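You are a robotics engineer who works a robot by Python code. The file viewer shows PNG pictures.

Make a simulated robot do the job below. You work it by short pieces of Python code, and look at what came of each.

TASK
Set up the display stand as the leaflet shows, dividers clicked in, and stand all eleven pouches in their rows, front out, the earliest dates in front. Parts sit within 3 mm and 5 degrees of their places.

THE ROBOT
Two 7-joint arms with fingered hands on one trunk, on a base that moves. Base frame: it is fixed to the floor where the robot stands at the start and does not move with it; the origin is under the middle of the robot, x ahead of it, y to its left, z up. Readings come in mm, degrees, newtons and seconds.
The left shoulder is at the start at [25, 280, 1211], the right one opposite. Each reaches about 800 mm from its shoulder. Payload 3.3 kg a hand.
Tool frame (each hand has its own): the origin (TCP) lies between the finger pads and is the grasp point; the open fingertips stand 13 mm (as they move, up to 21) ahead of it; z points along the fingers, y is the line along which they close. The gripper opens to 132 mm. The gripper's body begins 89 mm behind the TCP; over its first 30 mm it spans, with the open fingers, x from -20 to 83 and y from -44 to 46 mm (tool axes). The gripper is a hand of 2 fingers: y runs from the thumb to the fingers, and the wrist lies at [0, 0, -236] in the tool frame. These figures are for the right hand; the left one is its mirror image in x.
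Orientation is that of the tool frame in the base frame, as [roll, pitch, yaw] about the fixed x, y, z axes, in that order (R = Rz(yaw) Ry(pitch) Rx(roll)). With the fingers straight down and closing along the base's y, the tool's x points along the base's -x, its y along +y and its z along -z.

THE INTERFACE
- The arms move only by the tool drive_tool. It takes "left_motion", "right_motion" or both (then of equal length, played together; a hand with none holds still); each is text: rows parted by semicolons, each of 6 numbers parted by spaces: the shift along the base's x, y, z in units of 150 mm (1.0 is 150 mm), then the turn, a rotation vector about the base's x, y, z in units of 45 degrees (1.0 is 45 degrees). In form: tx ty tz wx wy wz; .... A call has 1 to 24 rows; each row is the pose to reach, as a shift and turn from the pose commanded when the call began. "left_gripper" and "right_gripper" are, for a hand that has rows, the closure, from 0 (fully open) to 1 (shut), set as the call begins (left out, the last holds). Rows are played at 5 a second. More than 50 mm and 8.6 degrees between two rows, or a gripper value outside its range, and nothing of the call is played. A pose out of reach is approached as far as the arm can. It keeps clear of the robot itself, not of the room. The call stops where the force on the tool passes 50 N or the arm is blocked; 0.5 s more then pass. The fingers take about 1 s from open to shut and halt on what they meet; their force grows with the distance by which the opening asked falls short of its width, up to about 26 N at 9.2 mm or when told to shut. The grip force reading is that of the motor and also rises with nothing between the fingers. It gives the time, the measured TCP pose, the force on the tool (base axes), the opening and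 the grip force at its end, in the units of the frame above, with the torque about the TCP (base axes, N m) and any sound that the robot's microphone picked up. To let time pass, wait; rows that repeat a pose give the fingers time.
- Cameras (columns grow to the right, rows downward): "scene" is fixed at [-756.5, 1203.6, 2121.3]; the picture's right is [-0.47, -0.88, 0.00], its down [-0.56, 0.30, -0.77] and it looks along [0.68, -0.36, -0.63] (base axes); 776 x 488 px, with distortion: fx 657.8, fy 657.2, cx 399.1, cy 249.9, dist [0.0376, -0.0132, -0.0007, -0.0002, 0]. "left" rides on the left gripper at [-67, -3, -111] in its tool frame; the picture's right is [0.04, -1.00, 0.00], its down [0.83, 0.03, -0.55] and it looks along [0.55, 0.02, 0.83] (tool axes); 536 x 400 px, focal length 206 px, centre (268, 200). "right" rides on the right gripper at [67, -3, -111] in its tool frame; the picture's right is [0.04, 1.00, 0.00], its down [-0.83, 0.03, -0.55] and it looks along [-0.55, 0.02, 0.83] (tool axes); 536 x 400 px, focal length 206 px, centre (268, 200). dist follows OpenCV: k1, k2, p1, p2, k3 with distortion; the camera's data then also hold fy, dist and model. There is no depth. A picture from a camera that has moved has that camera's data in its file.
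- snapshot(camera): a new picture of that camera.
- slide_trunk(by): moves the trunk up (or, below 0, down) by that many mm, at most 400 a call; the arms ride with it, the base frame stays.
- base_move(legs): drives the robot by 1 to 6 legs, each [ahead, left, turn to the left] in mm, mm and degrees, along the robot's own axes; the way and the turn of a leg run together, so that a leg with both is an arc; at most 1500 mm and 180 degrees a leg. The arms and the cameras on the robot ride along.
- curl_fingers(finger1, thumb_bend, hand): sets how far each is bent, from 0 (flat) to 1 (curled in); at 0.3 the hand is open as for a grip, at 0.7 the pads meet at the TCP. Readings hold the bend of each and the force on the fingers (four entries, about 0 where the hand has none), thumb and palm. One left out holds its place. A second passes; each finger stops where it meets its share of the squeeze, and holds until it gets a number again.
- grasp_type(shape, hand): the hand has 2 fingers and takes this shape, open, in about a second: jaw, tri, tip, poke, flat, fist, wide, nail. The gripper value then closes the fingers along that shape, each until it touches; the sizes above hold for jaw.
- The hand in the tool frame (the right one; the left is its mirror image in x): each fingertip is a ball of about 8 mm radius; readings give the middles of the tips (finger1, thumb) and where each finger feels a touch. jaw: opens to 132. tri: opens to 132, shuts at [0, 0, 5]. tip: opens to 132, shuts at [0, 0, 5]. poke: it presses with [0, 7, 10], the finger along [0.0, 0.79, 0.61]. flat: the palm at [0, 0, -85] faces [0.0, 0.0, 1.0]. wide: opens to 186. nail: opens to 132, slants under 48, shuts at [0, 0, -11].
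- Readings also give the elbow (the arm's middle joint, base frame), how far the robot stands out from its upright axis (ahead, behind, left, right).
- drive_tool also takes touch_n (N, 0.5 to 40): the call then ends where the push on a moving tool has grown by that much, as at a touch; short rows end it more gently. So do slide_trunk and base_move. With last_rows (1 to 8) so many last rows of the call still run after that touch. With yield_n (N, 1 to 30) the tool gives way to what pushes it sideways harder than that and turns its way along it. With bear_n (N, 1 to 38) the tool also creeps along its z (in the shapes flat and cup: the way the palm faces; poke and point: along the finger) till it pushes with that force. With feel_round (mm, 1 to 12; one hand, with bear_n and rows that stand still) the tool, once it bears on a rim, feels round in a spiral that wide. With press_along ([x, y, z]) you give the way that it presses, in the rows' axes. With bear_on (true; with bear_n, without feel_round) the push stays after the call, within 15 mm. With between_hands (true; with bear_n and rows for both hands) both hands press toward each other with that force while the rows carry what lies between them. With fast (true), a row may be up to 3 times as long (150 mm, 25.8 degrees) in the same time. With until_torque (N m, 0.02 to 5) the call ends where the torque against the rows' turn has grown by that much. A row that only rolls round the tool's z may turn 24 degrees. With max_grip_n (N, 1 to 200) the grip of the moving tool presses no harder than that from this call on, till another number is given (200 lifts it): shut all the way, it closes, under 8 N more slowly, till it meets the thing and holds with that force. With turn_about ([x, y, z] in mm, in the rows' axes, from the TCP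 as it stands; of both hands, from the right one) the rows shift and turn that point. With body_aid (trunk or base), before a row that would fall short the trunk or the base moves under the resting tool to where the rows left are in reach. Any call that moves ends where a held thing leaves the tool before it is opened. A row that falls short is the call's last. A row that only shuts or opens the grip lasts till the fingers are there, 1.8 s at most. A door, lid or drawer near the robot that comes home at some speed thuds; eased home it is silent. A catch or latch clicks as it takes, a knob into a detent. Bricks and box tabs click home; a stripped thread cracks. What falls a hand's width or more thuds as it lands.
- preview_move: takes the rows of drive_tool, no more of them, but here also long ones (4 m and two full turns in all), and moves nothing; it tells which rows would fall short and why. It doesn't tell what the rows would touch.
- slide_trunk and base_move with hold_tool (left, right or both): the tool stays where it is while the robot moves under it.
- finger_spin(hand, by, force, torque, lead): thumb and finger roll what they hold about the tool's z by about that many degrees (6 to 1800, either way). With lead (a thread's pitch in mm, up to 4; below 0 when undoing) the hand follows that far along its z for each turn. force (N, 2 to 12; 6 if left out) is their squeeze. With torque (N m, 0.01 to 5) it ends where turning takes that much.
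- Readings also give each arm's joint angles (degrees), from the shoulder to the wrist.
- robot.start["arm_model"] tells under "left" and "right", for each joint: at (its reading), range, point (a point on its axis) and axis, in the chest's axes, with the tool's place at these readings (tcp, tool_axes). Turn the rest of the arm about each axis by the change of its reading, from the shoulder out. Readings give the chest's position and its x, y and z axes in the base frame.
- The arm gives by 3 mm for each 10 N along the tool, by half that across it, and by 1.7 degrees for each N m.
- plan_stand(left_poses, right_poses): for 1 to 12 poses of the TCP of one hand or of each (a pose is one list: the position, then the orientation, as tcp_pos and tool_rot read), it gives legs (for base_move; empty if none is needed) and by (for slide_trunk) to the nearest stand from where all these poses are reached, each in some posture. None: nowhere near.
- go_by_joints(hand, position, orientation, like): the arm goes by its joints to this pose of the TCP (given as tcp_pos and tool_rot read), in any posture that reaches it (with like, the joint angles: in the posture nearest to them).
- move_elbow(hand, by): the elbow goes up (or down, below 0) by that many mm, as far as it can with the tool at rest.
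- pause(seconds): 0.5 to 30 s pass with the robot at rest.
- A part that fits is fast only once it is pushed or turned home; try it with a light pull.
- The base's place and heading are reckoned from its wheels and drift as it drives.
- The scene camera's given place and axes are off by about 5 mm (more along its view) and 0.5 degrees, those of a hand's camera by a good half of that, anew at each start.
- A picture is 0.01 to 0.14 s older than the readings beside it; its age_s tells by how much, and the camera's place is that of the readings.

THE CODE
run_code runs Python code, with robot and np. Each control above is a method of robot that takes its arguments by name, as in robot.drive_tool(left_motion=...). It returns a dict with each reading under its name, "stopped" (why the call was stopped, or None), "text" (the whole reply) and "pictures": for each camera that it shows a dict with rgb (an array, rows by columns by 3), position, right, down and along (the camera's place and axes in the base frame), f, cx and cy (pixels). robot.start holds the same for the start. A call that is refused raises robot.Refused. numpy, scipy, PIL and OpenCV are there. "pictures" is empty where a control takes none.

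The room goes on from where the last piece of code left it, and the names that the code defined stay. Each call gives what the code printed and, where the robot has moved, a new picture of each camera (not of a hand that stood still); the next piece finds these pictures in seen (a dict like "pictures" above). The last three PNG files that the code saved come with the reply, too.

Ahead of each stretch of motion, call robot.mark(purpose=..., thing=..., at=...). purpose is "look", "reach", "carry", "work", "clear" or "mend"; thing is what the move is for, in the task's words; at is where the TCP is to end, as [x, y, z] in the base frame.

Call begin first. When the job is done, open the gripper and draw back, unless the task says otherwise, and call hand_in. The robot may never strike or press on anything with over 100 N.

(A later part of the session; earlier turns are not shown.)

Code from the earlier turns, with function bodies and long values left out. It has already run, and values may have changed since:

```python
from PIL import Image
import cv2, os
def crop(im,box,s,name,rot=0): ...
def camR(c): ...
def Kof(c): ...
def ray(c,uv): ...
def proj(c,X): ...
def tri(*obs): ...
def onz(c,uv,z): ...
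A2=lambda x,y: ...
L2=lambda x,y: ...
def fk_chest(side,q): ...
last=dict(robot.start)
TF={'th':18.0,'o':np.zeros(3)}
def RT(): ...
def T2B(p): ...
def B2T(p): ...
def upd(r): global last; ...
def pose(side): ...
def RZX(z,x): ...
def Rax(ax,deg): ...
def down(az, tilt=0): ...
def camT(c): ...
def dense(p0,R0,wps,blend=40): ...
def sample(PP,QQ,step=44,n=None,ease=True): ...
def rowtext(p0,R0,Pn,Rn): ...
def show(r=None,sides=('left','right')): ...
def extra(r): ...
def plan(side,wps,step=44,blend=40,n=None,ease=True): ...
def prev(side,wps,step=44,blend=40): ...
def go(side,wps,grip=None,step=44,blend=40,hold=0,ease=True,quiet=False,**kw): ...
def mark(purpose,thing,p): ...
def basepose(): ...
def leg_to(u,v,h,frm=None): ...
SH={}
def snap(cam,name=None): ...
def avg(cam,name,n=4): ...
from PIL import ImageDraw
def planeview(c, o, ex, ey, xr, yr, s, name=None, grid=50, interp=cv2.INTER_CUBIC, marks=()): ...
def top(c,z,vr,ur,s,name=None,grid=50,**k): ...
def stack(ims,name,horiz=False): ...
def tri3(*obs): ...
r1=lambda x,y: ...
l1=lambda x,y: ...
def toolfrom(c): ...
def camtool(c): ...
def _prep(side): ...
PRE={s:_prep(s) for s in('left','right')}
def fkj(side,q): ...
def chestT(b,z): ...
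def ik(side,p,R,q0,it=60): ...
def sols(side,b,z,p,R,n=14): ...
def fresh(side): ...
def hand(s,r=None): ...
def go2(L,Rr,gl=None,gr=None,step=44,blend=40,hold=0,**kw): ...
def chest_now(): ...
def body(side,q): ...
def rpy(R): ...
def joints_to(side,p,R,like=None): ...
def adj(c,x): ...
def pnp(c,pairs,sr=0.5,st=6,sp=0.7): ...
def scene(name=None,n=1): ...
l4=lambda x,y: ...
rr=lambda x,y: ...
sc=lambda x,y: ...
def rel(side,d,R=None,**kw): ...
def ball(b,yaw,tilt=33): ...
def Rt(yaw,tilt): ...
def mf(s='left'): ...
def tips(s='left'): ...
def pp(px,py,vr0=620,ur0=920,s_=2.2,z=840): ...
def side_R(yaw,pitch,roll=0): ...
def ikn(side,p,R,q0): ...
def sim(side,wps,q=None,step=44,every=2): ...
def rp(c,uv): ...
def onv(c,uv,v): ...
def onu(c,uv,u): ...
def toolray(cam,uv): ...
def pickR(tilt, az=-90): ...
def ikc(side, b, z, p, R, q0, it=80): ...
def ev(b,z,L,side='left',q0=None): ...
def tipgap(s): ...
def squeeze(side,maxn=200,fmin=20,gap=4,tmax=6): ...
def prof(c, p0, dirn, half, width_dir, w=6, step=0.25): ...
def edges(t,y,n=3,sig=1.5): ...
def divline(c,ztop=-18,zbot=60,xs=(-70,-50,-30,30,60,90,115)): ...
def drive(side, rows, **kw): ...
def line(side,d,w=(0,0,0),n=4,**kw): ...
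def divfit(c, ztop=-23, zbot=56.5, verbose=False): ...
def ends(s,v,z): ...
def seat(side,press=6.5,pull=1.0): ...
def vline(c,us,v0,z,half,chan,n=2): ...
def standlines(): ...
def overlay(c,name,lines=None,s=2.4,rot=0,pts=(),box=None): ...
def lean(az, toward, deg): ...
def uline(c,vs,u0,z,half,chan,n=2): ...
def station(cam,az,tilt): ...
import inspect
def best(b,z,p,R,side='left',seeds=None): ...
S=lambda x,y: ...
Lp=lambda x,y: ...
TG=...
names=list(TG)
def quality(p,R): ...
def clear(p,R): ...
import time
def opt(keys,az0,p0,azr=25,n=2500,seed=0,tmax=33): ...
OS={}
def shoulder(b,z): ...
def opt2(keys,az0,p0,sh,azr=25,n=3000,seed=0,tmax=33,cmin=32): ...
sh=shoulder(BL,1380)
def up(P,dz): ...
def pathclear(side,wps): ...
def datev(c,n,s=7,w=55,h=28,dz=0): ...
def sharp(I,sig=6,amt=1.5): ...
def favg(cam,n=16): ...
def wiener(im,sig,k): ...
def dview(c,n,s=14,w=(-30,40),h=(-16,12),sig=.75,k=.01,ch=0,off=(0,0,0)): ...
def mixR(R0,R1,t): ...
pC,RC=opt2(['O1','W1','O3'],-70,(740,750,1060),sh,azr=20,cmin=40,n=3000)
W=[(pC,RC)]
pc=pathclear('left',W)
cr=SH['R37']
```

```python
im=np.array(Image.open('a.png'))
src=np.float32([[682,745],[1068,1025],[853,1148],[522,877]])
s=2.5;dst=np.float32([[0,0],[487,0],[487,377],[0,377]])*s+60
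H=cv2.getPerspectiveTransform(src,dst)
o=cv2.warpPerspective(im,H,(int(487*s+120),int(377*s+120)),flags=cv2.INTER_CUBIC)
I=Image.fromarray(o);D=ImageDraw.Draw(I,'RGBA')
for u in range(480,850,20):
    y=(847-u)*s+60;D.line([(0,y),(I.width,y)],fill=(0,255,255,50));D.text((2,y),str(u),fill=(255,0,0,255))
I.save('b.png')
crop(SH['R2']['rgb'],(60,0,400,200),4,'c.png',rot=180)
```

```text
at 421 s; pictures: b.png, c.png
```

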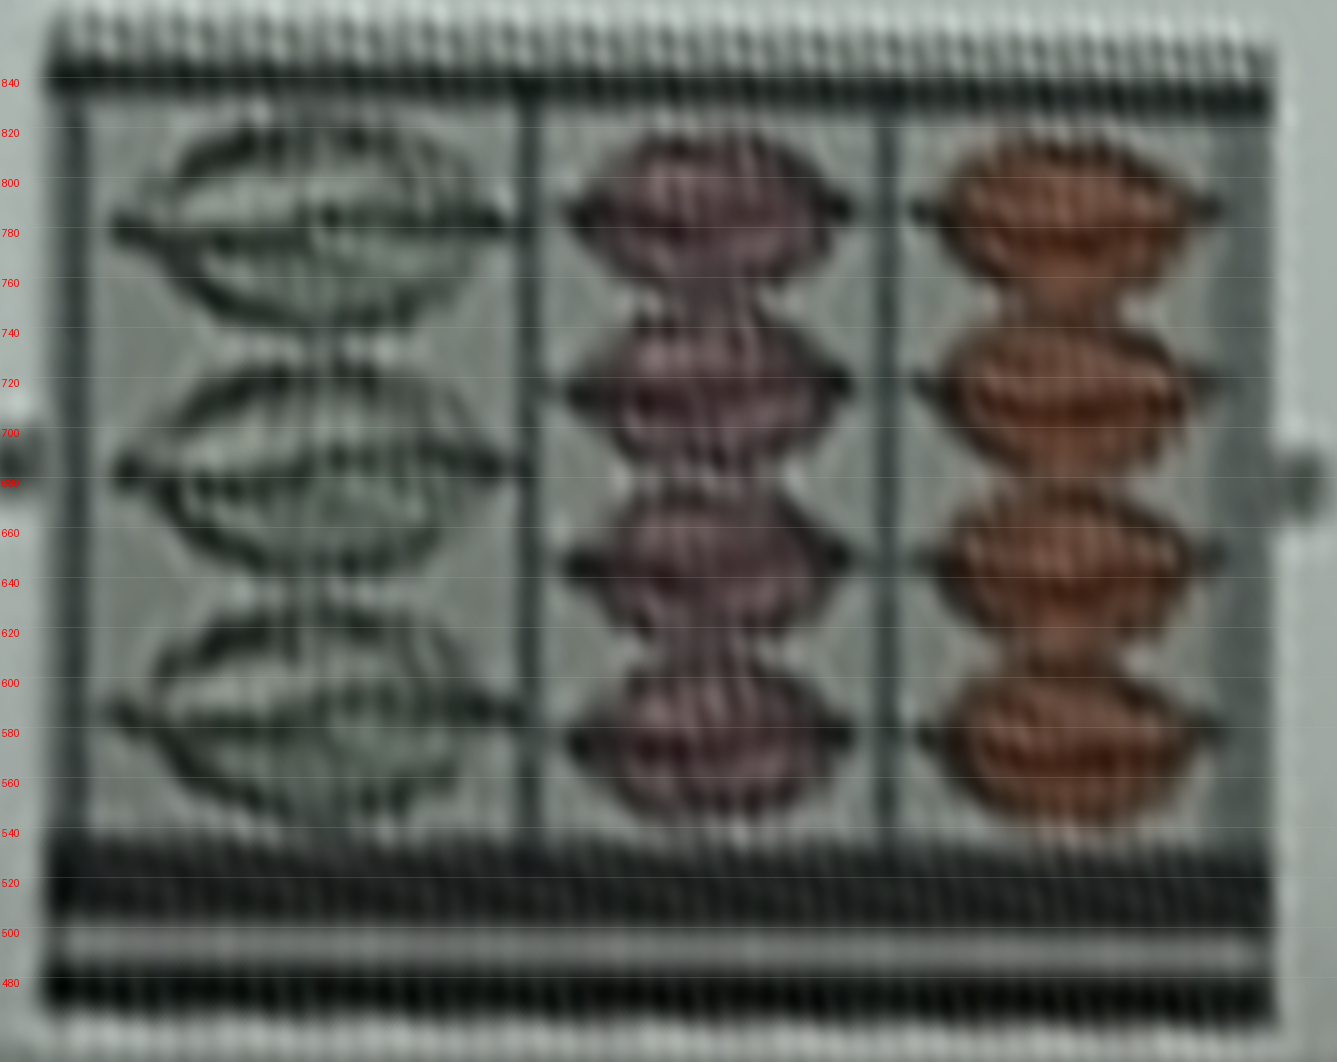

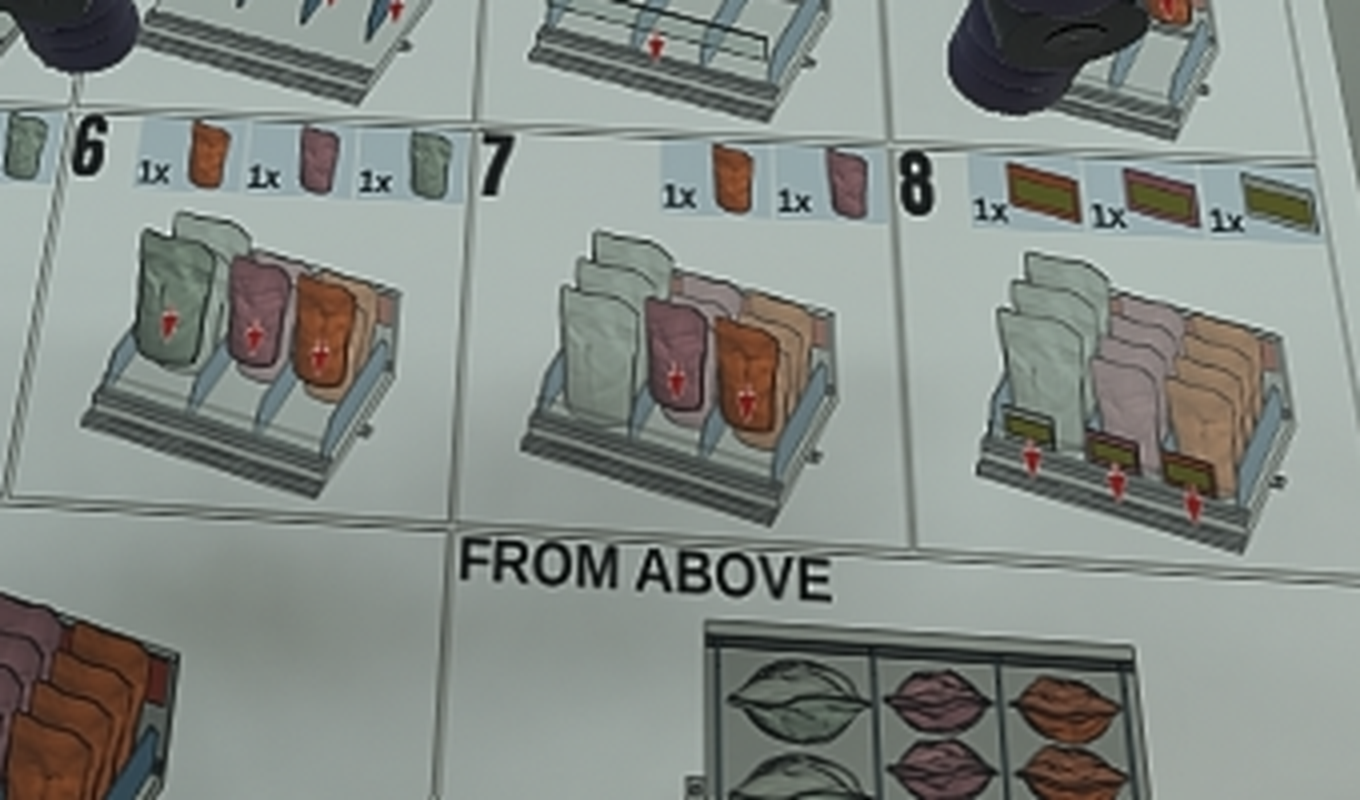

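```python
t0=time.time()
XS=np.arange(100,601,50);YS=np.arange(-200,801,50);DZ=[-540,-480,-420,-360,-300,-250,-200]
rg=PRE['left'][4]
MAP=np.zeros((len(DZ),len(XS),len(YS)));Q7=np.zeros_like(MAP)
for k,dz in enumerate(DZ):
    for i,x in enumerate(XS):
        for j,y in enumerate(YS):
            w=np.array([x-28,y-278,dz+236.])
            if np.linalg.norm(w)>570: MAP[k,i,j]=-99;continue
            az=np.degrees(np.arctan2(w[1],w[0]))-30
            m,q,_=ikc('left',(0,0,0),1400,np.array([x,y,1400+dz]),down(az),[95,40,-100,90,-55,20,20],45)
            MAP[k,i,j]=m;Q7[k,i,j]=q[6]-az
    print('dz',dz,'   y:',' '.join('%4d'%y for y in YS))
    for i,x in enumerate(XS): print('   x',x,'     ',' '.join('%4d'%m if m>=0 else '   .' for m in MAP[k,i]))
print(time.time()-t0)
```

```text
3   24   24   25   26   27   29   30   31   32   33    5    .    .
   x 350          .    .    .    .    6   17   22   24   24   25   25   26   27   28   29   30   31   10    .    .    .
   x 400          .    .    .    .    .   12   22   24   24   25   26   26   27   27   28   30    6    .    .    .    .
   x 450          .    .    .    .    .    .   13   23   24   25   25   26   27   28   18    .    .    .    .    .    .
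   x 500          .    .    .    .    .    .    .    .    6   15   16   12    2    .    .    .    .    .    .    .    .
   x 550          .    .    .    .    .    .    .    .    .    .    .    .    .    .    .    .    .    .    .    .    .
   x 600          .    .    .    .    .    .    .    .    .    .    .    .    .    .    .    .    .    .    .    .    .
dz -420    y: -200 -150 -100  -50    0   50  100  150  200  250  300  350  400  450  500  550  600  650  700  750  800
   x 100          .    .    .    .    .    .    2    1    .    .    .    .    1    8   17   27   38   39   38   40   19
   x 150          .    .    .    .    .    5   12    6    1    .    .    0    6   13   21   32   33   33   32   31    .
   x 200          .    .    .    .    4   11   20   14    9    6    6    8   13   20   24   26   27   26   26   23    .
   x 250          .    .    .    .    7   16   22   22   18   16   16   18   19   20   21   22   23   23   24    4    .
   x 300          .    .    .    .    9   18   22   23   22   22   21   20   20   20   20   21   22   22   16    .    .
   x 350          .    .    .    .    8   18   23   23   23   22   22   21   21   21   21   22   22   22    .    .    .
   x 400          .    .    .    .    3   15   22   23   23   23   22   22   22   22   22   22   20    .    .    .    .
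   x 450          .    .    .    .    .    6   18   22   22   23   22   22   22   22   22    9    .    .    .    .    .
   x 500          .    .    .    .    .    .    .   15   22   22   22   22   20    6    .    .    .    .    .    .    .
   x 550          .    .    .    .    .    .    .    .    .    .    .    .    .    .    .    .    .    .    .    .    .
   x 600          .    .    .    .    .    .    .    .    .    .    .    .    .    .    .    .    .    .    .    .    .
dz -360    y: -200 -150 -100  -50    0   50  100  150  200  250  300  350  400  450  500  550  600  650  700  750  800
   x 100          .    .    .    .    .    .    .    .    .    .    .    .    .    .    9   20   31   31   28   21   13
   x 150          .    .    .    .    .    4    5    .    .    .    .    .    .    4   13   24   24   23   18   10    4
   x 200          .    .    .    .    3   11   12    4    .    .    .    .    3    7   11   13   14   12    9   15    .
   x 250          .    .    .    .    7   15   21   14    9    7    6    9   11    8    7    8    8    8   11    1    .
   x 300          .    .    .    .    9   18   24   23   21   19   18   16   14   12   10   10   10   12   17    .    .
   x 350          .    .    .    .    9   18   23   23   22   21   19   18   16   15   14   13   14   15    .    .    .
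   x 400          .    .    .    .    5   16   23   23   22   21   20   19   18   17   16   15   16    .    .    .    .
   x 450          .    .    .    .    .   10   20   21   21   21   20   19   18   17   17   15    .    .    .    .    .
   x 500          .    .    .    .    .    .    9   20   20   20   19   19   18   14    .    .    .    .    .    .    .
   x 550          .    .    .    .    .    .    .    .    .    .    .    .    .    .    .    .    .    .    .    .    .
   x 600          .    .    .    .    .    .    .    .    .    .    .    .    .    .    .    .    .    .    .    .    .
dz -300    y: -200 -150 -100  -50    0   50  100  150  200  250  300  350  400  450  500  550  600  650  700  750  800
   x 100          .    .    .    .    .    .    .    .    .    .    .    .    .    .    3   15   22   26   29   26   40
   x 150          .    .    .    .    0    6    .    .    .    .    .    .    .    .    8   19   27   26   23    .    .
   x 200          .    .    .    .    5   13    6    .    .    .    .    .    .    .    7   15   16   10    .    3    .
   x 250          .    .    .    0    9   17   16    9    3    0    0    3    4    .    .    .    .    .    .    .    .
   x 300          .    .    .    1   10   19   26   20   16   13   13   12    8    4    1    .    0    2    6    .    .
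   x 350          .    .    .    .   10   19   25   24   22   20   17   14   11    9    7    6    6    7    .    .    .
   x 400          .    .    .    .    6   17   23   23   22   20   18   16   14   12   10    9    9    .    .    .    .
   x 450          .    .    .    .    .   11   21   21   21   19   18   16   15   13   12   12    .    .    .    .    .
   x 500          .    .    .    .    .    .   11   19   19   18   17   16   14   12    .    .    .    .    .    .    .
   x 550          .    .    .    .    .    .    .    .    .    .    .    .    .    .    .    .    .    .    .    .    .
   x 600          .    .    .    .    .    .    .    .    .    .    .    .    .    .    .    .    .    .    .    .    .
dz -250    y: -200 -150 -100  -50    0   50  100  150  200  250  300  350  400  450  500  550  600  650  700  750  800
   x 100          .    .    .    .    .    2    .    .    .    .    .    .    .    .    1   13   15   19   24   30   38
   x 150          .    .    .    .    4    7    .    .    .    .    .    .    .    .    6   18   21   24   27    .    .
   x 200          .    .    .    .    8   14    4    .    .    .    .    .    .    .   13   24   26   25    .    .    8
   x 250          .    .    .    2   11   19   14    7    1    .    .    0    0    .    .    .    .    .    .    .    .
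   x 300          .    .    .    2   11   21   25   18   14   11   11   10    5    0    .    .    .    .    0    .    .
   x 350          .    .    .    0   10   20   25   24   22   19   16   12    8    5    2    0    0    0    .    .    .
   x 400          .    .    .    .    7   17   24   23   21   19   16   14   11    8    6    5    4    .    .    .    .
   x 450          .    .    .    .    .   11   21   21   20   18   16   14   12   10    8    5    .    .    .    .    .
   x 500          .    .    .    .    .    .   11   16   17   17   15   13   11    7    .    .    .    .    .    .    .
   x 550          .    .    .    .    .    .    .    .    .    .    .    .    .    .    .    .    .    .    .    .    .
   x 600          .    .    .    .    .    .    .    .    .    .    .    .    .    .    .    .    .    .    .    .    .
dz -200    y: -200 -150 -100  -50    0   50  100  150  200  250  300  350  400  450  500  550  600  650  700  750  800
   x 100          .    .    .    .    5    3    .    .    .    .    .    .    .    .    1    8   10   13   18   24   32
   x 150          .    .    .    1    9    8    .    .    .    .    .    .    .    .    6   14   15   17   21   25    3
   x 200          .    .    .    3   12   15    5    .    .    .    .    .    .    .    0    .    .    .    .    .    9
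   x 250          .    .    .    4   13   22   14    7    2    .    .    1    .    .    .    .    .    .    .    .    .
   x 300          .    .    .    3   13   22   25   19   14   12   12    8    2    0    .    .    .    .    .    .    .
   x 350          .    .    .    0   11   20   25   24   21   18   14   10    6    2    0    0    .    .    .    .    .
   x 400          .    .    .    .    6   17   24   22   20   18   15   11    8    5    2    0    .    .    .    .    .
   x 450          .    .    .    .    .   10   20   20   19   17   14   12    9    6    4    .    .    .    .    .    .
   x 500          .    .    .    .    .    .    6   12   14   13   12   10    7    .    .    .    .    .    .    .    .
   x 550          .    .    .    .    .    .    .    .    .    .    .    .    .    .    .    .    .    .    .    .    .
   x 600          .    .    .    .    .    .    .    .    .    .    .    .    .    .    .    .    .    .    .    .    .
50.32973122596741
at 421 s; pictures: none, as the robot has not moved
```

```python
t0=time.time()
ZC=1440
def marg(b,z,L,side='left'):
    sh_=shoulder(b,z);m=99
    for p,R in L:
        w=np.array(p)-236*R[:,2]-sh_;d=np.linalg.norm(w)
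        if d>535 or d<230: return -99
    for p,R in L:
        w=np.array(p)-236*R[:,2]-sh_
        az=np.degrees(np.arctan2(R[1,0],R[0,0]));q7=(az-np.degrees(np.arctan2(w[1],w[0]))+75+180)%360-180
        m=min(m,ikc(side,b,z,p,R,[95,40,-100,90,-55,20,np.clip(q7,-160,160)],45)[0])
        if m<0: break
    return m
def scan(L,vs,hs,z=ZC,u=288):
    print('      v:',' '.join('%4d'%v for v in vs))
    for h in hs:
        print('  h %4d'%h,' '.join(('%4d'%m if m>=0 else '   .') for m in [marg((u,v,h),z,L) for v in vs]))
vs=np.arange(0,601,50);hs=[0,-10,-20,-30,-40,-50]
for tl in (10,20):
    print('W1 pick',tl);R=down(191,tl);scan([((901,803,985),R),((901,803,1220),R)],vs,hs)
    print('W1 place',tl);R=down(-90.5,tl);scan([((780,275,1008),R),((780,275,1220),R)],vs,hs)
print(time.time()-t0)
```

```text
W1 pick 10
      v:    0   50  100  150  200  250  300  350  400  450  500  550  600
  h    0    .    .    .    .    .    .    .    .    .    .    .    .    .
  h  -10    .    .    .    .    .    .    .    .    .    .    .    .    .
  h  -20    .    .    .    .    .    .    .    .    8    9   10   12   13
  h  -30    .    .    .    .    .    .    .    .    .    .    1    4    7
  h  -40    .    .    .    .    .    .   26   25   26   12    .    .    .
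  h  -50    .    .    .    .    .    .    .   16   17   18   19   22   19
W1 place 10
      v:    0   50  100  150  200  250  300  350  400  450  500  550  600
  h    0   11   11    3    .    .    .    .    .    .    .    .    .    .
  h  -10   10   12   13   13    9    .    .    .    .    .    .    .    .
  h  -20    5    9   11   13   14   13    .    .    .    .    .    .    .
  h  -30    .    1    6   10   13   14   14    9    .    .    .    .    .
  h  -40    .    .    0    3    8   11   13   14   10    .    .    .    .
  h  -50   11    .    .    .    0    5    9   11   12   10    .    .    .
W1 pick 20
      v:    0   50  100  150  200  250  300  350  400  450  500  550  600
  h    0    .    .    .    .    .    .    .    .    .    .    .    .    .
  h  -10    .    .    .    .    .    .    .    .   17   17   17   18   18
  h  -20    .    .    .    .    .    .   10    9    9   10   11   13   14
  h  -30    .    .    .    .    .    .    .    .    .    .    0    4    7
  h  -40    .    .    .    .    .   24   23   24   26   25   12    .    .
  h  -50    .    .    .    .    .    .    0    4   12   15   18   21   19
W1 place 20
      v:    0   50  100  150  200  250  300  350  400  450  500  550  600
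  h    0    7    .    .    .    .    .    .    .    .    .    .    .    .
  h  -10    7    8    8    .    .    .    .    .    .    .    .    .    .
  h  -20    4    7    9    9    7    .    .    .    .    .    .    .    .
  h  -30    .    2    6    8    9    8    0    .    .    .    .    .    .
  h  -40    .    .    0    4    7    9    8    4    .    .    .    .    .
  h  -50    .    .    .    .    1    5    7    8    5    .    .    .    .
11.202489614486694
at 421 s; pictures: none, as the robot has not moved
```

```python
def ikq(b,z,p,R,side='left'):
    w=np.array(p)-236*R[:,2]-shoulder(b,z)
    az=np.degrees(np.arctan2(R[1,0],R[0,0]));q7=(az-np.degrees(np.arctan2(w[1],w[0]))+75+180)%360-180
    return ikc(side,b,z,p,R,[95,40,-100,90,-55,20,np.clip(q7,-160,160)],60)
for b in [(288,330,-40),(288,330,-35),(288,400,-30)]:
    for p,R in [((901,803,985),down(191,10)),((901,803,1220),down(191,10)),((840,540,1220),down(230,10)),((780,275,1220),down(-90.5,10)),((780,275,1008),down(-90.5,10))]:
        m,q,pts=ikq(b,ZC,p,R);print(b,p,m,np.round(q),'el',np.round(pts[3]))
print(last['stands out'],last['trunk travel left (down, up)'])
```

```text
(288, 330, -40) (901, 803, 985) 29 [  47.   88. -102.   58.  -29.   19. -143.] el [ 692.  732. 1411.]
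(288, 330, -40) (901, 803, 1220) 23 [   8.  124.  -57.   79.  -38.   35. -138.] el [ 650.  722. 1585.]
(288, 330, -40) (840, 540, 1220) -52 [ 155.   69. -147.  116.  -84.   10.  -54.] el [ 716.  680. 1538.]
(288, 330, -40) (780, 275, 1220) 14 [ 125.   18. -133.   90.  -70.   35.   12.] el [ 720.  418. 1583.]
(288, 330, -40) (780, 275, 1008) 18 [  89.   17. -124.   72.  -66.    9.    6.] el [ 747.  392. 1415.]
(288, 330, -35) (901, 803, 985) 23 [  62.   81. -109.   53.  -37.   18. -149.] el [ 682.  739. 1397.]
(288, 330, -35) (901, 803, 1220) -130 [ 132.   88.  -97.   45.  -84.  -22. -172.] el [ 662.  761. 1464.]
(288, 330, -35) (840, 540, 1220) 0 [ 141.   61. -140.  110.  -84.   11.  -55.] el [ 708.  674. 1549.]
(288, 330, -35) (780, 275, 1220) 14 [ 123.    9. -133.   80.  -70.   39.    7.] el [ 696.  414. 1577.]
(288, 330, -35) (780, 275, 1008) 17 [  88.    8. -125.   61.  -67.   14.   -0.] el [ 718.  390. 1408.]
(288, 400, -30) (901, 803, 985) 29 [  72.   72. -109.   61.  -46.    6. -143.] el [ 679.  805. 1395.]
(288, 400, -30) (901, 803, 1220) -14 [ 144.   75. -141.   71.  -84.    5. -148.] el [ 652.  831. 1500.]
(288, 400, -30) (840, 540, 1220) 9 [ 129.   39. -134.  100.  -75.   18.  -49.] el [ 709.  673. 1572.]
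(288, 400, -30) (780, 275, 1220) -60 [ 115.  -20. -147.   44.  -61.   66.    1.] el [ 616.  401. 1528.]
(288, 400, -30) (780, 275, 1008) -153 [  85.  -22. -147.   26.  -42.   58.   15.] el [ 616.  391. 1388.]
[443.0, 297.0, 623.0, 579.0] [-661.0, 100.0]
at 421 s; pictures: none, as the robot has not moved
```

```python
ZC=1472;t0=time.time()
def scan2(name,Lp,Lq,vs,hs,u=288):
    print(name,' v:',' '.join('%3d'%v for v in vs),' | ',' '.join('%3d'%v for v in vs))
    for h in hs:
        f=lambda L:' '.join(('%3d'%m if m>=0 else '  .') for m in [marg((u,v,h),ZC,L) for v in vs])
        print('   h %4d'%h,f(Lp),' | ',f(Lq))
vs=np.arange(-50,551,60);hs=[0,-12,-24,-36,-48]
def tr(name,pk,az,tl,pl,hi,vs=vs,hs=hs):
    R=down(az,tl);R2=down(-90.5,tl)
    scan2('%s t%d'%(name,tl),[(pk,R),((pk[0],pk[1],hi),R)],[(pl,R2),((pl[0],pl[1],pl[2]+110),R2)],vs,hs)
tr('W1',(901,803,978),191,15,(780,275,1002),1212)
tr('Pb',(925,704,928),11,-15,(788,112,952),1160)
tr('O1',(732,775,928),191,0,(788,-31,952),1160)
tr('P2',(752,665,928),191,0,(717,112,952),1160)
tr('O3',(590,635,928),191,0,(717,-31,952),1160)
tr('W2',(945,595,978),191,15,(585,275,1002),1212)
print(time.time()-t0)
```

```text
W1 t15  v: -50  10  70 130 190 250 310 370 430 490 550  |  -50  10  70 130 190 250 310 370 430 490 550
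   h    0   .   .   .   .   .   .   .   .   .   .   .  |   13   2   .   .   .   .   .   .   .   .   .
   h  -12   .   .   .   .   .   .   .   .   .   .   .  |   12  13  14  13   .   .   .   .   .   .   .
   h  -24   .   .   .   .   .   .   .   8   9  11  12  |    8  10  12  14  14  13   .   .   .   .   .
   h  -36   .   .   .   .   .   .  22  14   .   .   .  |    .   3   7  11  13  14  14   .   .   .   .
   h  -48   .   .   .   .   .   .   .  21  22  26  22  |   19   1   .   4   9  12  14  14   .   .   .
Pb t-15  v: -50  10  70 130 190 250 310 370 430 490 550  |  -50  10  70 130 190 250 310 370 430 490 550
   h    0   .   .   .   .   .   .   .   .   .   .   .  |    .   .   .   .   .   .   .   .   .   .   .
   h  -12   .   .   .   .   .   .   .   .   .   .   .  |   30  31  27   .   .   .   .   .   .   .   .
   h  -24   .   .   .   .   .   .   .   .   .   .   .  |   30  31  31  32  27   .   .   .   .   .   .
   h  -36   .   .   .   .   .   .  11   9   9  11  13  |   33  32  31  32  32  32   .   .   .   .   .
   h  -48   .   .   .   .   .   .  30  25  17   5   3  |   27  26  27  32  31  32  32   .   .   .   .
O1 t0  v: -50  10  70 130 190 250 310 370 430 490 550  |  -50  10  70 130 190 250 310 370 430 490 550
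   h    0   .   .   .   .   .   .   .  16  17  19  21  |    .   .   .   .   .   .   .   .   .   .   .
   h  -12   .   .   .   .   .   .   7   9  12  15  18  |    .   .   .   .   .   .   .   .   .   .   .
   h  -24   .   .   .   .   .  15   4   .   .   5  11  |   22   .   .   .   .   .   .   .   .   .   .
   h  -36   .   .   .   .   .  24  24  27  19   7   .  |   22  22  22   .   .   .   .   .   .   .   .
   h  -48   .   .   .   .   .   .   .  10  13   8   2  |   20  21  22  22   .   .   .   .   .   .   .
P2 t0  v: -50  10  70 130 190 250 310 370 430 490 550  |  -50  10  70 130 190 250 310 370 430 490 550
   h    0   .   .   .   .   .   .   .  19   .   .   .  |   22  13   .   .   .   .   .   .   .   .   .
   h  -12   .   .   .   .   9  10  12  15  17  20  21  |   23  23  22   6   .   .   .   .   .   .   .
   h  -24   .   .   .   .   .   .   .   6  11  15  18  |   21  22  23  23  15   .   .   .   .   .   .
   h  -36   .   .   .  24  27  29  23   6   .   6  12  |   18  19  21  22  23  22   .   .   .   .   .
   h  -48   .   .   .   .   .  13  15  13   8   5   .  |   10  12  17  20  22  23  22   .   .   .   .
O3 t0  v: -50  10  70 130 190 250 310 370 430 490 550  |  -50  10  70 130 190 250 310 370 430 490 550
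   h    0   .   .   2   3   6  11  15  14  17  22  23  |    .   .   .   .   .   .   .   .   .   .   .
   h  -12   .  13  17  17   3   .   1   .   2   8  16  |   19   .   .   .   .   .   .   .   .   .   .
   h  -24   .  18  17  19  10   .   .   .   .   .   2  |   23  23   6   .   .   .   .   .   .   .   .
   h  -36   .   .   .   7   5   .   .   .   .   .   .  |   22  23  23  14   .   .   .   .   .   .   .
   h  -48   .   .   .   .   .   4   .   .   .   .   .  |   19  21  22  23  22   .   .   .   .   .   .
W2 t15  v: -50  10  70 130 190 250 310 370 430 490 550  |  -50  10  70 130 190 250 310 370 430 490 550
   h    0   .   .   .   .   .   .   .   .   .   .   .  |   14  16  15  14   7   .   .   .   .   .   .
   h  -12   .   .   .   .   .   .   .   .   .   .   .  |    5   7  12  16  15   7   .   .   .   .   .
   h  -24   .   .   .   .   .   .  14  15   .   .   .  |    .   .   .   8  16  16   9   .   .   .   .
   h  -36   .   .   .   .   .   0   3   7  10  12  14  |    .   .   .   .   6  17  17  12   .   .   .
   h  -48   .   .   .   .  28  27  19   .   .   2   7  |    .   .   .   .   .   5  18  18  16   0   .
23.441312313079834
at 421 s; pictures: none, as the robot has not moved
```

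```python
def G(w): return float(np.clip(1-w/132,0,1))
def bmove(u,v,h):
    r=upd(robot.base_move(legs=[leg_to(u,v,h)]));print('base',r['stopped'],basepose(),'chest z',last['chest position'][2]);return r
def okp(side,W,**k): return 'every row is in reach' in prev(side,W,**k)['text']
pk=np.array([901,803,1088.]);Rk=down(191.4,15)
mark('reach','white pouch dated 03 DEC 29',[901,803,978])
r=upd(robot.slide_trunk(by=ZC-last['chest position'][2]));print(r['stopped'])
bmove(288,490,-24);show(None,('left',))
W=[(pk,Rk)];print(pathclear('left',W))
if okp('left',W):
    r=go('left',W,grip=G(72))
    cl=avg('left','L95',4)
    Image.fromarray(cl['rgb']).resize((1340,1000),Image.LANCZOS).save('a.png')
    p,R=pose('left')
    top(cl,1040,(900,700),(780,1020),4,'b.png',grid=20,marks=[(p[1],p[0])])
```

```text
the arm was blocked (the scanner: something stands in the trunk's way); the commanded pose is now the measured one
base None [292.7 490.4 -24.7] chest z 1437.0
t 425.9 stopped: None {}
left p [ 836.4  724.6 1099.1] z [0.158, -0.52, -0.839] x [0.034, -0.846, 0.531] F [-0.9  0.9 -0.6] M [0.02, -0.02, 0.02] w 32.9 gf 0.1 
   q [73.4, 81.7, -89.4, 95.4, -47.0, 15.0, -45.1] elbow [ 610.2  970.2 1416.2]
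[80. 76. 72. 67. 64. 60. 56. 53. 50. 48. 46. 43. 40. 37. 34. 33. 32. 32. 33. 33. 32. 31. 31. 32. 34. 37. 40. 41. 41.]
14 rows: every row is in reach
left fingertips at the last pose, as now bent (base frame): [[598.0, 1063.0, 1084.0], [622.0, 1020.0, 1084.0]]
  >> left joints allow a turn about the tool's z of: [50.0, -300.0]
  >> stops so far: 1
t 429.1 stopped: None {}
left p [ 901.4  802.7 1087.3] z [0.252, 0.052, -0.966] x [-0.948, -0.188, -0.257] F [1.2 0.5 0.3] M [0.01, 0.03, 0.02] w 71.9 gf 0.1 
   q [89.5, 65.3, -101.7, 83.2, -68.9, -10.9, -126.8] elbow [ 666.6  905.1 1431.5]
at 429 s; pictures: scene, right, left, a.png, b.png
```

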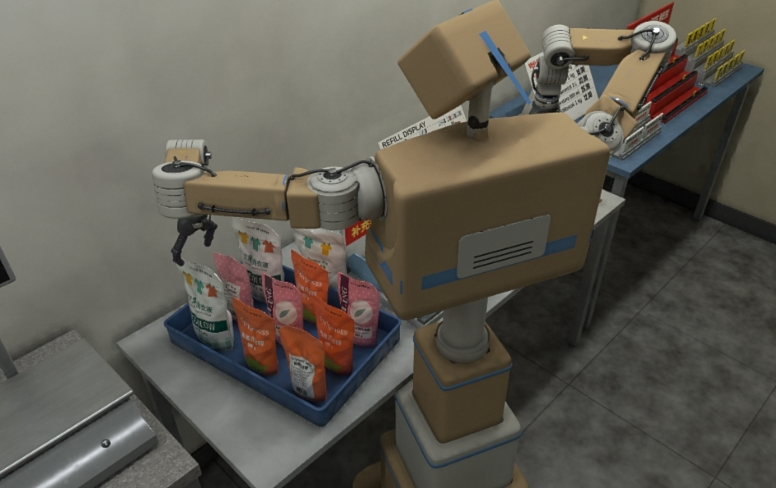

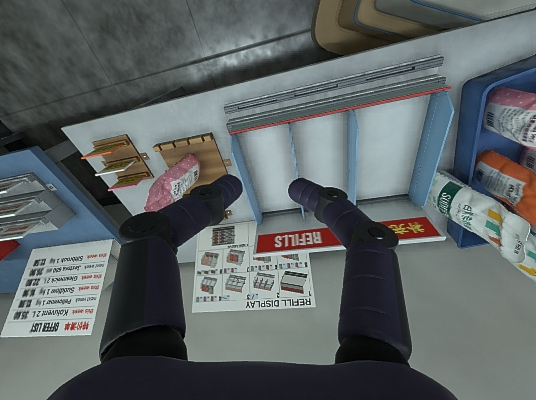

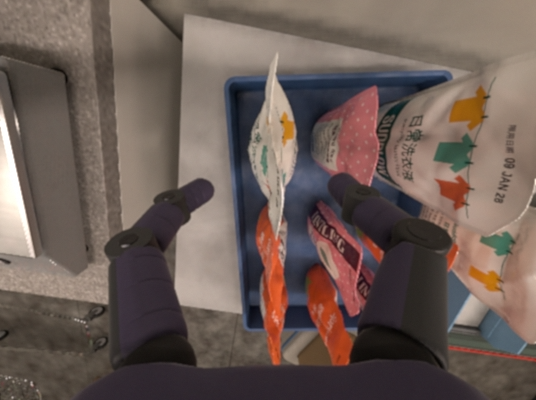

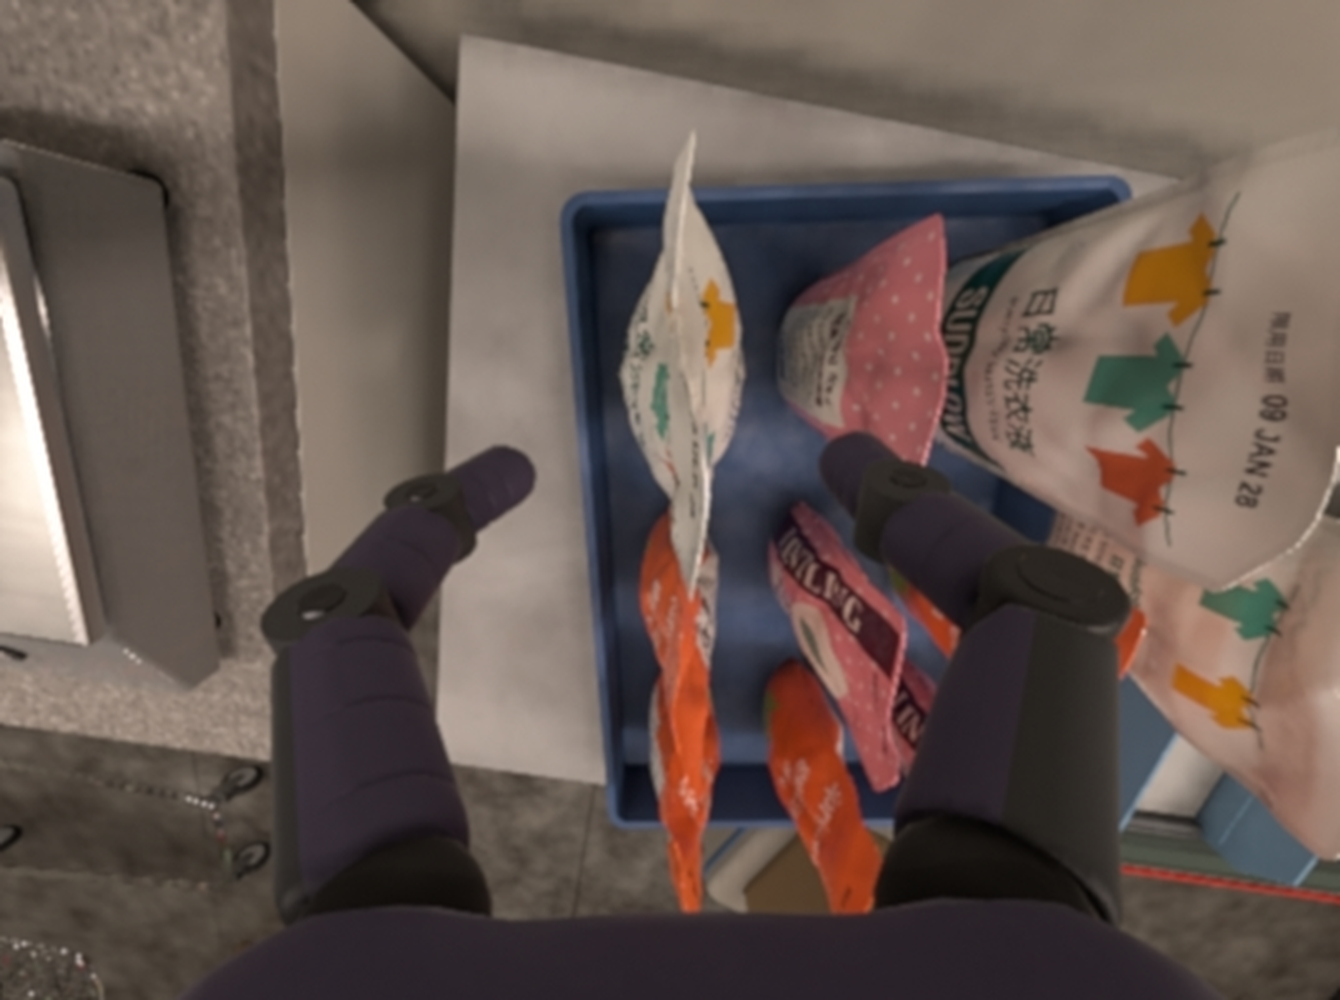

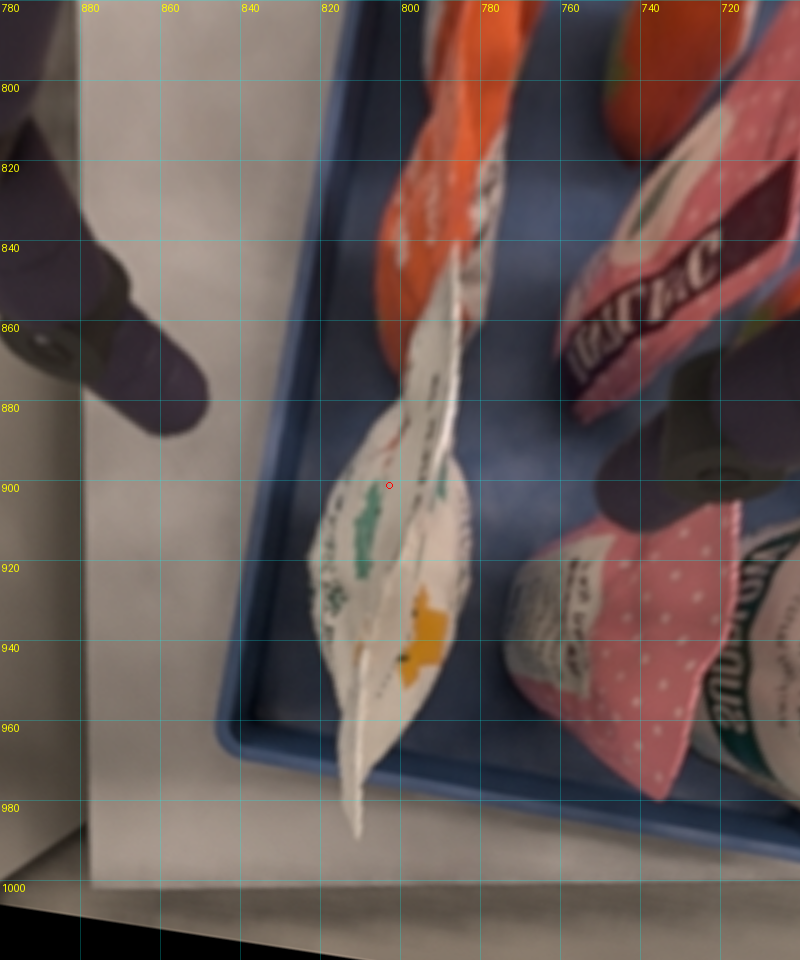

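```python
cs=scene('S39',6);cr=avg('right','R39',4)
crop(cs['rgb'],(330,290,580,488),5,'a.png')
overlay(cr,'b.png')
crop(cr['rgb'],(280,0,536,120),6,'c.png')
print(cr['position'],last['stands out'],last['trunk travel left (down, up)'])
```

```text
[ 364.5   50.9 1330.9] [476.0, 302.0, 596.0, 579.0] [-718.0, 42.0]
at 429 s; pictures: a.png, b.png, c.png
```

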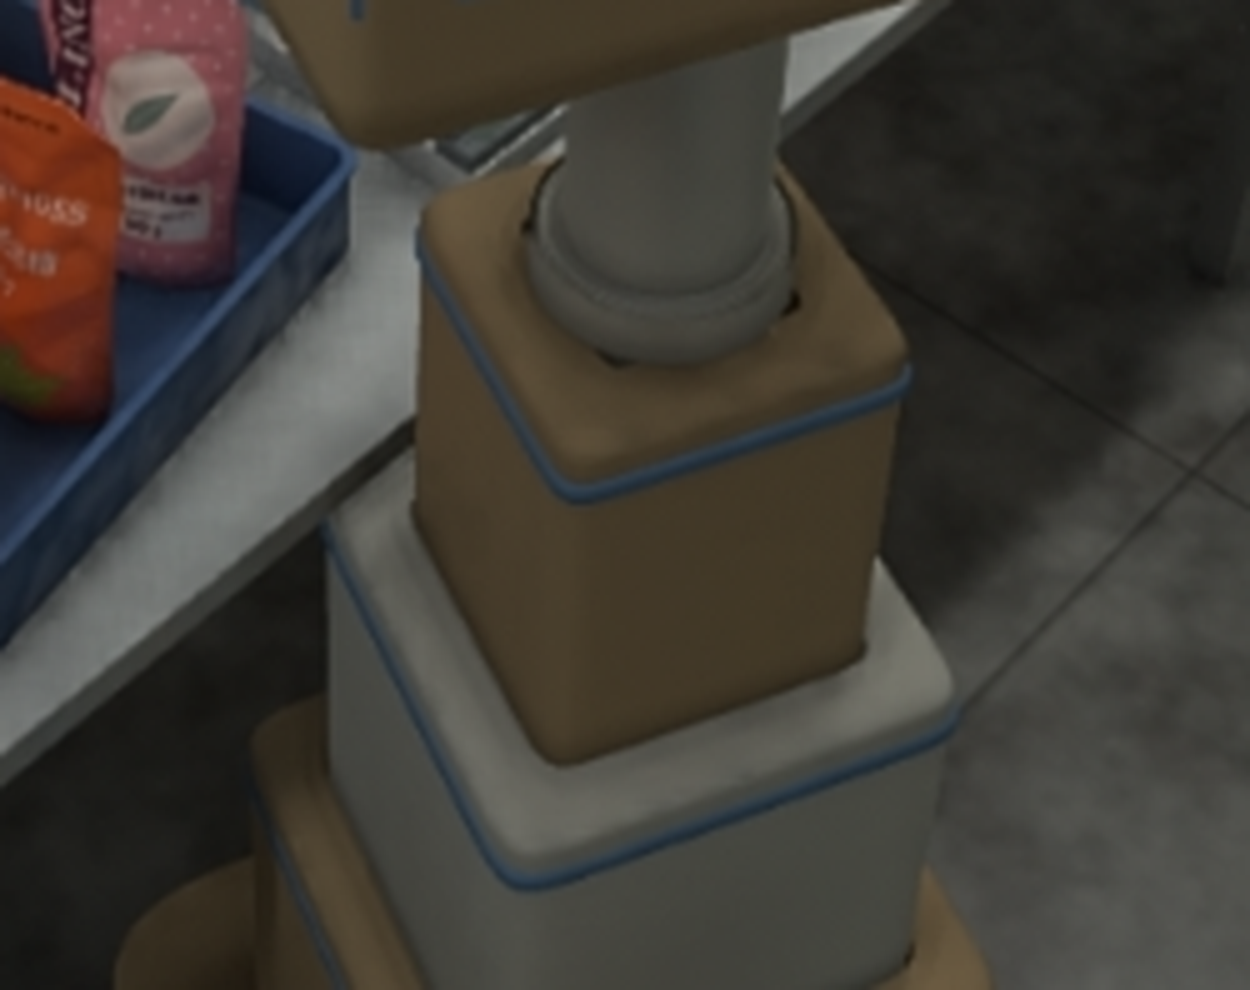

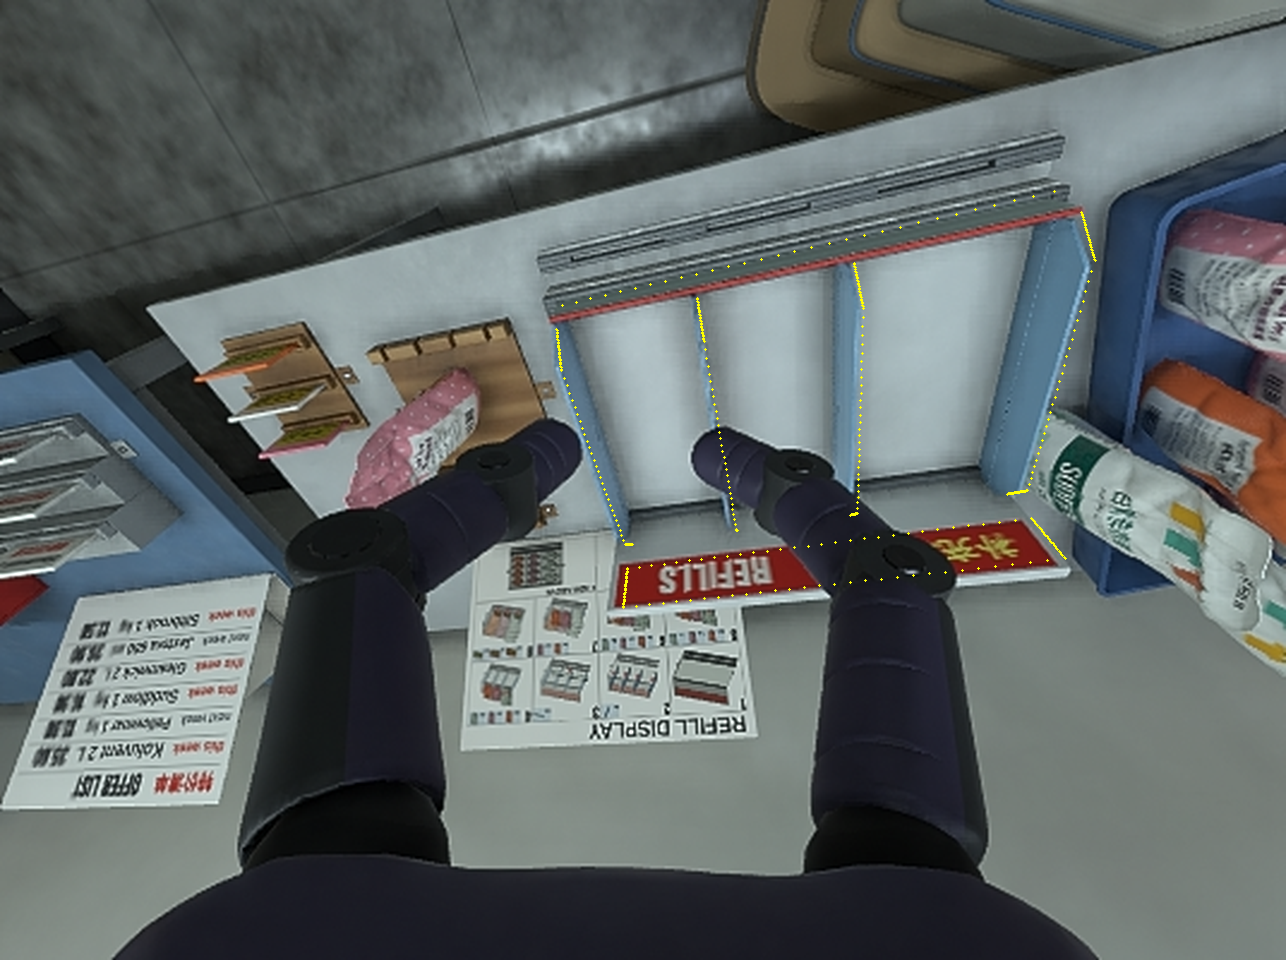

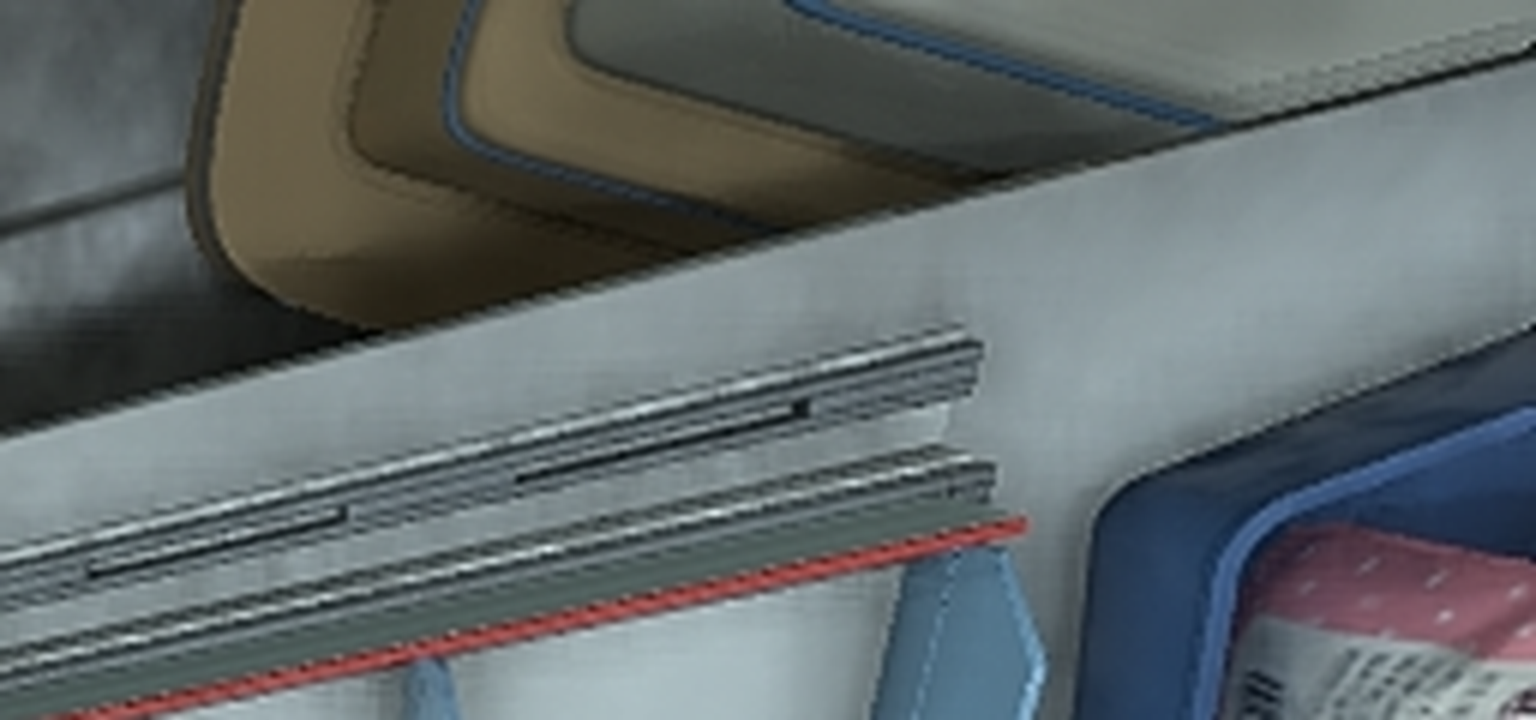

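```python
b=basepose()
def ondiag(c,uv,az):
    n=np.array([-np.sin(np.radians(az)),np.cos(np.radians(az)),0]);d=ray(c,uv);t=(np.r_[b[:2],0]-c['position'])@n/(d@n);X=c['position']+t*d;return X,np.linalg.norm(X[:2]-b[:2])
S=lambda x,y:(330+x/5,290+y/5)
print('grey band right-rear',ondiag(cs,S(958,718),b[2]-135),'left-front',ondiag(cs,S(326,530),b[2]+45))
print('tan band right-rear',ondiag(cs,S(910,380),b[2]-135),'left-front',ondiag(cs,S(418,245),b[2]+45))
print('grey top at tan foot',ondiag(cs,S(866,652),b[2]-135),ondiag(cs,S(413,515),b[2]+45))
print('table edge top/bottom',onu(cs,S(0,755),432),onu(cs,S(0,787),432),onu(cs,S(414,415),432),onu(cs,S(414,442),432))
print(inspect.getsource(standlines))
I1=top(cr,877,(420,-160),(480,880),2,None,grid=20);I1.save('a.png')
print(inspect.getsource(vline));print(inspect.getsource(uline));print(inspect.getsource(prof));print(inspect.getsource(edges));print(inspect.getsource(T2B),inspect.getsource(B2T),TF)
```

```text
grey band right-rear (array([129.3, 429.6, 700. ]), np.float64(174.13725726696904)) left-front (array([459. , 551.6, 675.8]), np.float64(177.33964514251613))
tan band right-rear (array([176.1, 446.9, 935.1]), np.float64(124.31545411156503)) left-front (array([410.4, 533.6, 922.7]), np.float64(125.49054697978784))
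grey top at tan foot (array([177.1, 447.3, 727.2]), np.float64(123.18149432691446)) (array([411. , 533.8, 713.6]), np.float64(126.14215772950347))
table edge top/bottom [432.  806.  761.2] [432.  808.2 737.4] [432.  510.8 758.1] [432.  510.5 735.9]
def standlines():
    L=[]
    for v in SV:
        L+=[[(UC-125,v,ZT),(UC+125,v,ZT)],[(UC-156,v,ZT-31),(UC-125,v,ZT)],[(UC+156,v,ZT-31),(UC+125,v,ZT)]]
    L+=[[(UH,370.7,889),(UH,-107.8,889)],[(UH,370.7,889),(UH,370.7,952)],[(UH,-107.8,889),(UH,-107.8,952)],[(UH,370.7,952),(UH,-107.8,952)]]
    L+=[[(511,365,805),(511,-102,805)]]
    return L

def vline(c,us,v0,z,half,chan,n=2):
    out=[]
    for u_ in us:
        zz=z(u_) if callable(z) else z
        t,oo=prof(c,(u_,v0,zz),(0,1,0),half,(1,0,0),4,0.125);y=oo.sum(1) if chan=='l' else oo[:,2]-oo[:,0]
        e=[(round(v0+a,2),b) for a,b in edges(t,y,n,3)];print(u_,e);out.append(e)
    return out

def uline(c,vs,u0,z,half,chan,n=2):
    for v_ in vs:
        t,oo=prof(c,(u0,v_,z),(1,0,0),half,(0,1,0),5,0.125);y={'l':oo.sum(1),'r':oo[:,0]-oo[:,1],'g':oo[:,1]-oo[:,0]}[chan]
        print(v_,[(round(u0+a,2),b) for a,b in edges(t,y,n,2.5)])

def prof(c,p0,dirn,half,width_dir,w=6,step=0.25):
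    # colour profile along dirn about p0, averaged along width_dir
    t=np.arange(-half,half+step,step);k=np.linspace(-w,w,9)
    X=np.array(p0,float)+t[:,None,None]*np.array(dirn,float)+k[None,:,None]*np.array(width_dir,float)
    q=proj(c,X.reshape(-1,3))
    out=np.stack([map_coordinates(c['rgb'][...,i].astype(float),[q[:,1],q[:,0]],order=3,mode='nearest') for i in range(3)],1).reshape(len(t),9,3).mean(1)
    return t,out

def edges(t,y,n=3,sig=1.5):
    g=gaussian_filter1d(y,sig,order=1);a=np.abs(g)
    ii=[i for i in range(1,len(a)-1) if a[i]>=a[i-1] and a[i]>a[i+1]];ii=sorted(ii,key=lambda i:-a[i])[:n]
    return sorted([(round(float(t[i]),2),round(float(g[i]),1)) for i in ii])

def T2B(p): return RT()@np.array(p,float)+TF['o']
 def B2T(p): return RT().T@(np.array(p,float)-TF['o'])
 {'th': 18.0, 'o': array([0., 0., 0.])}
at 429 s; pictures: a.png
```

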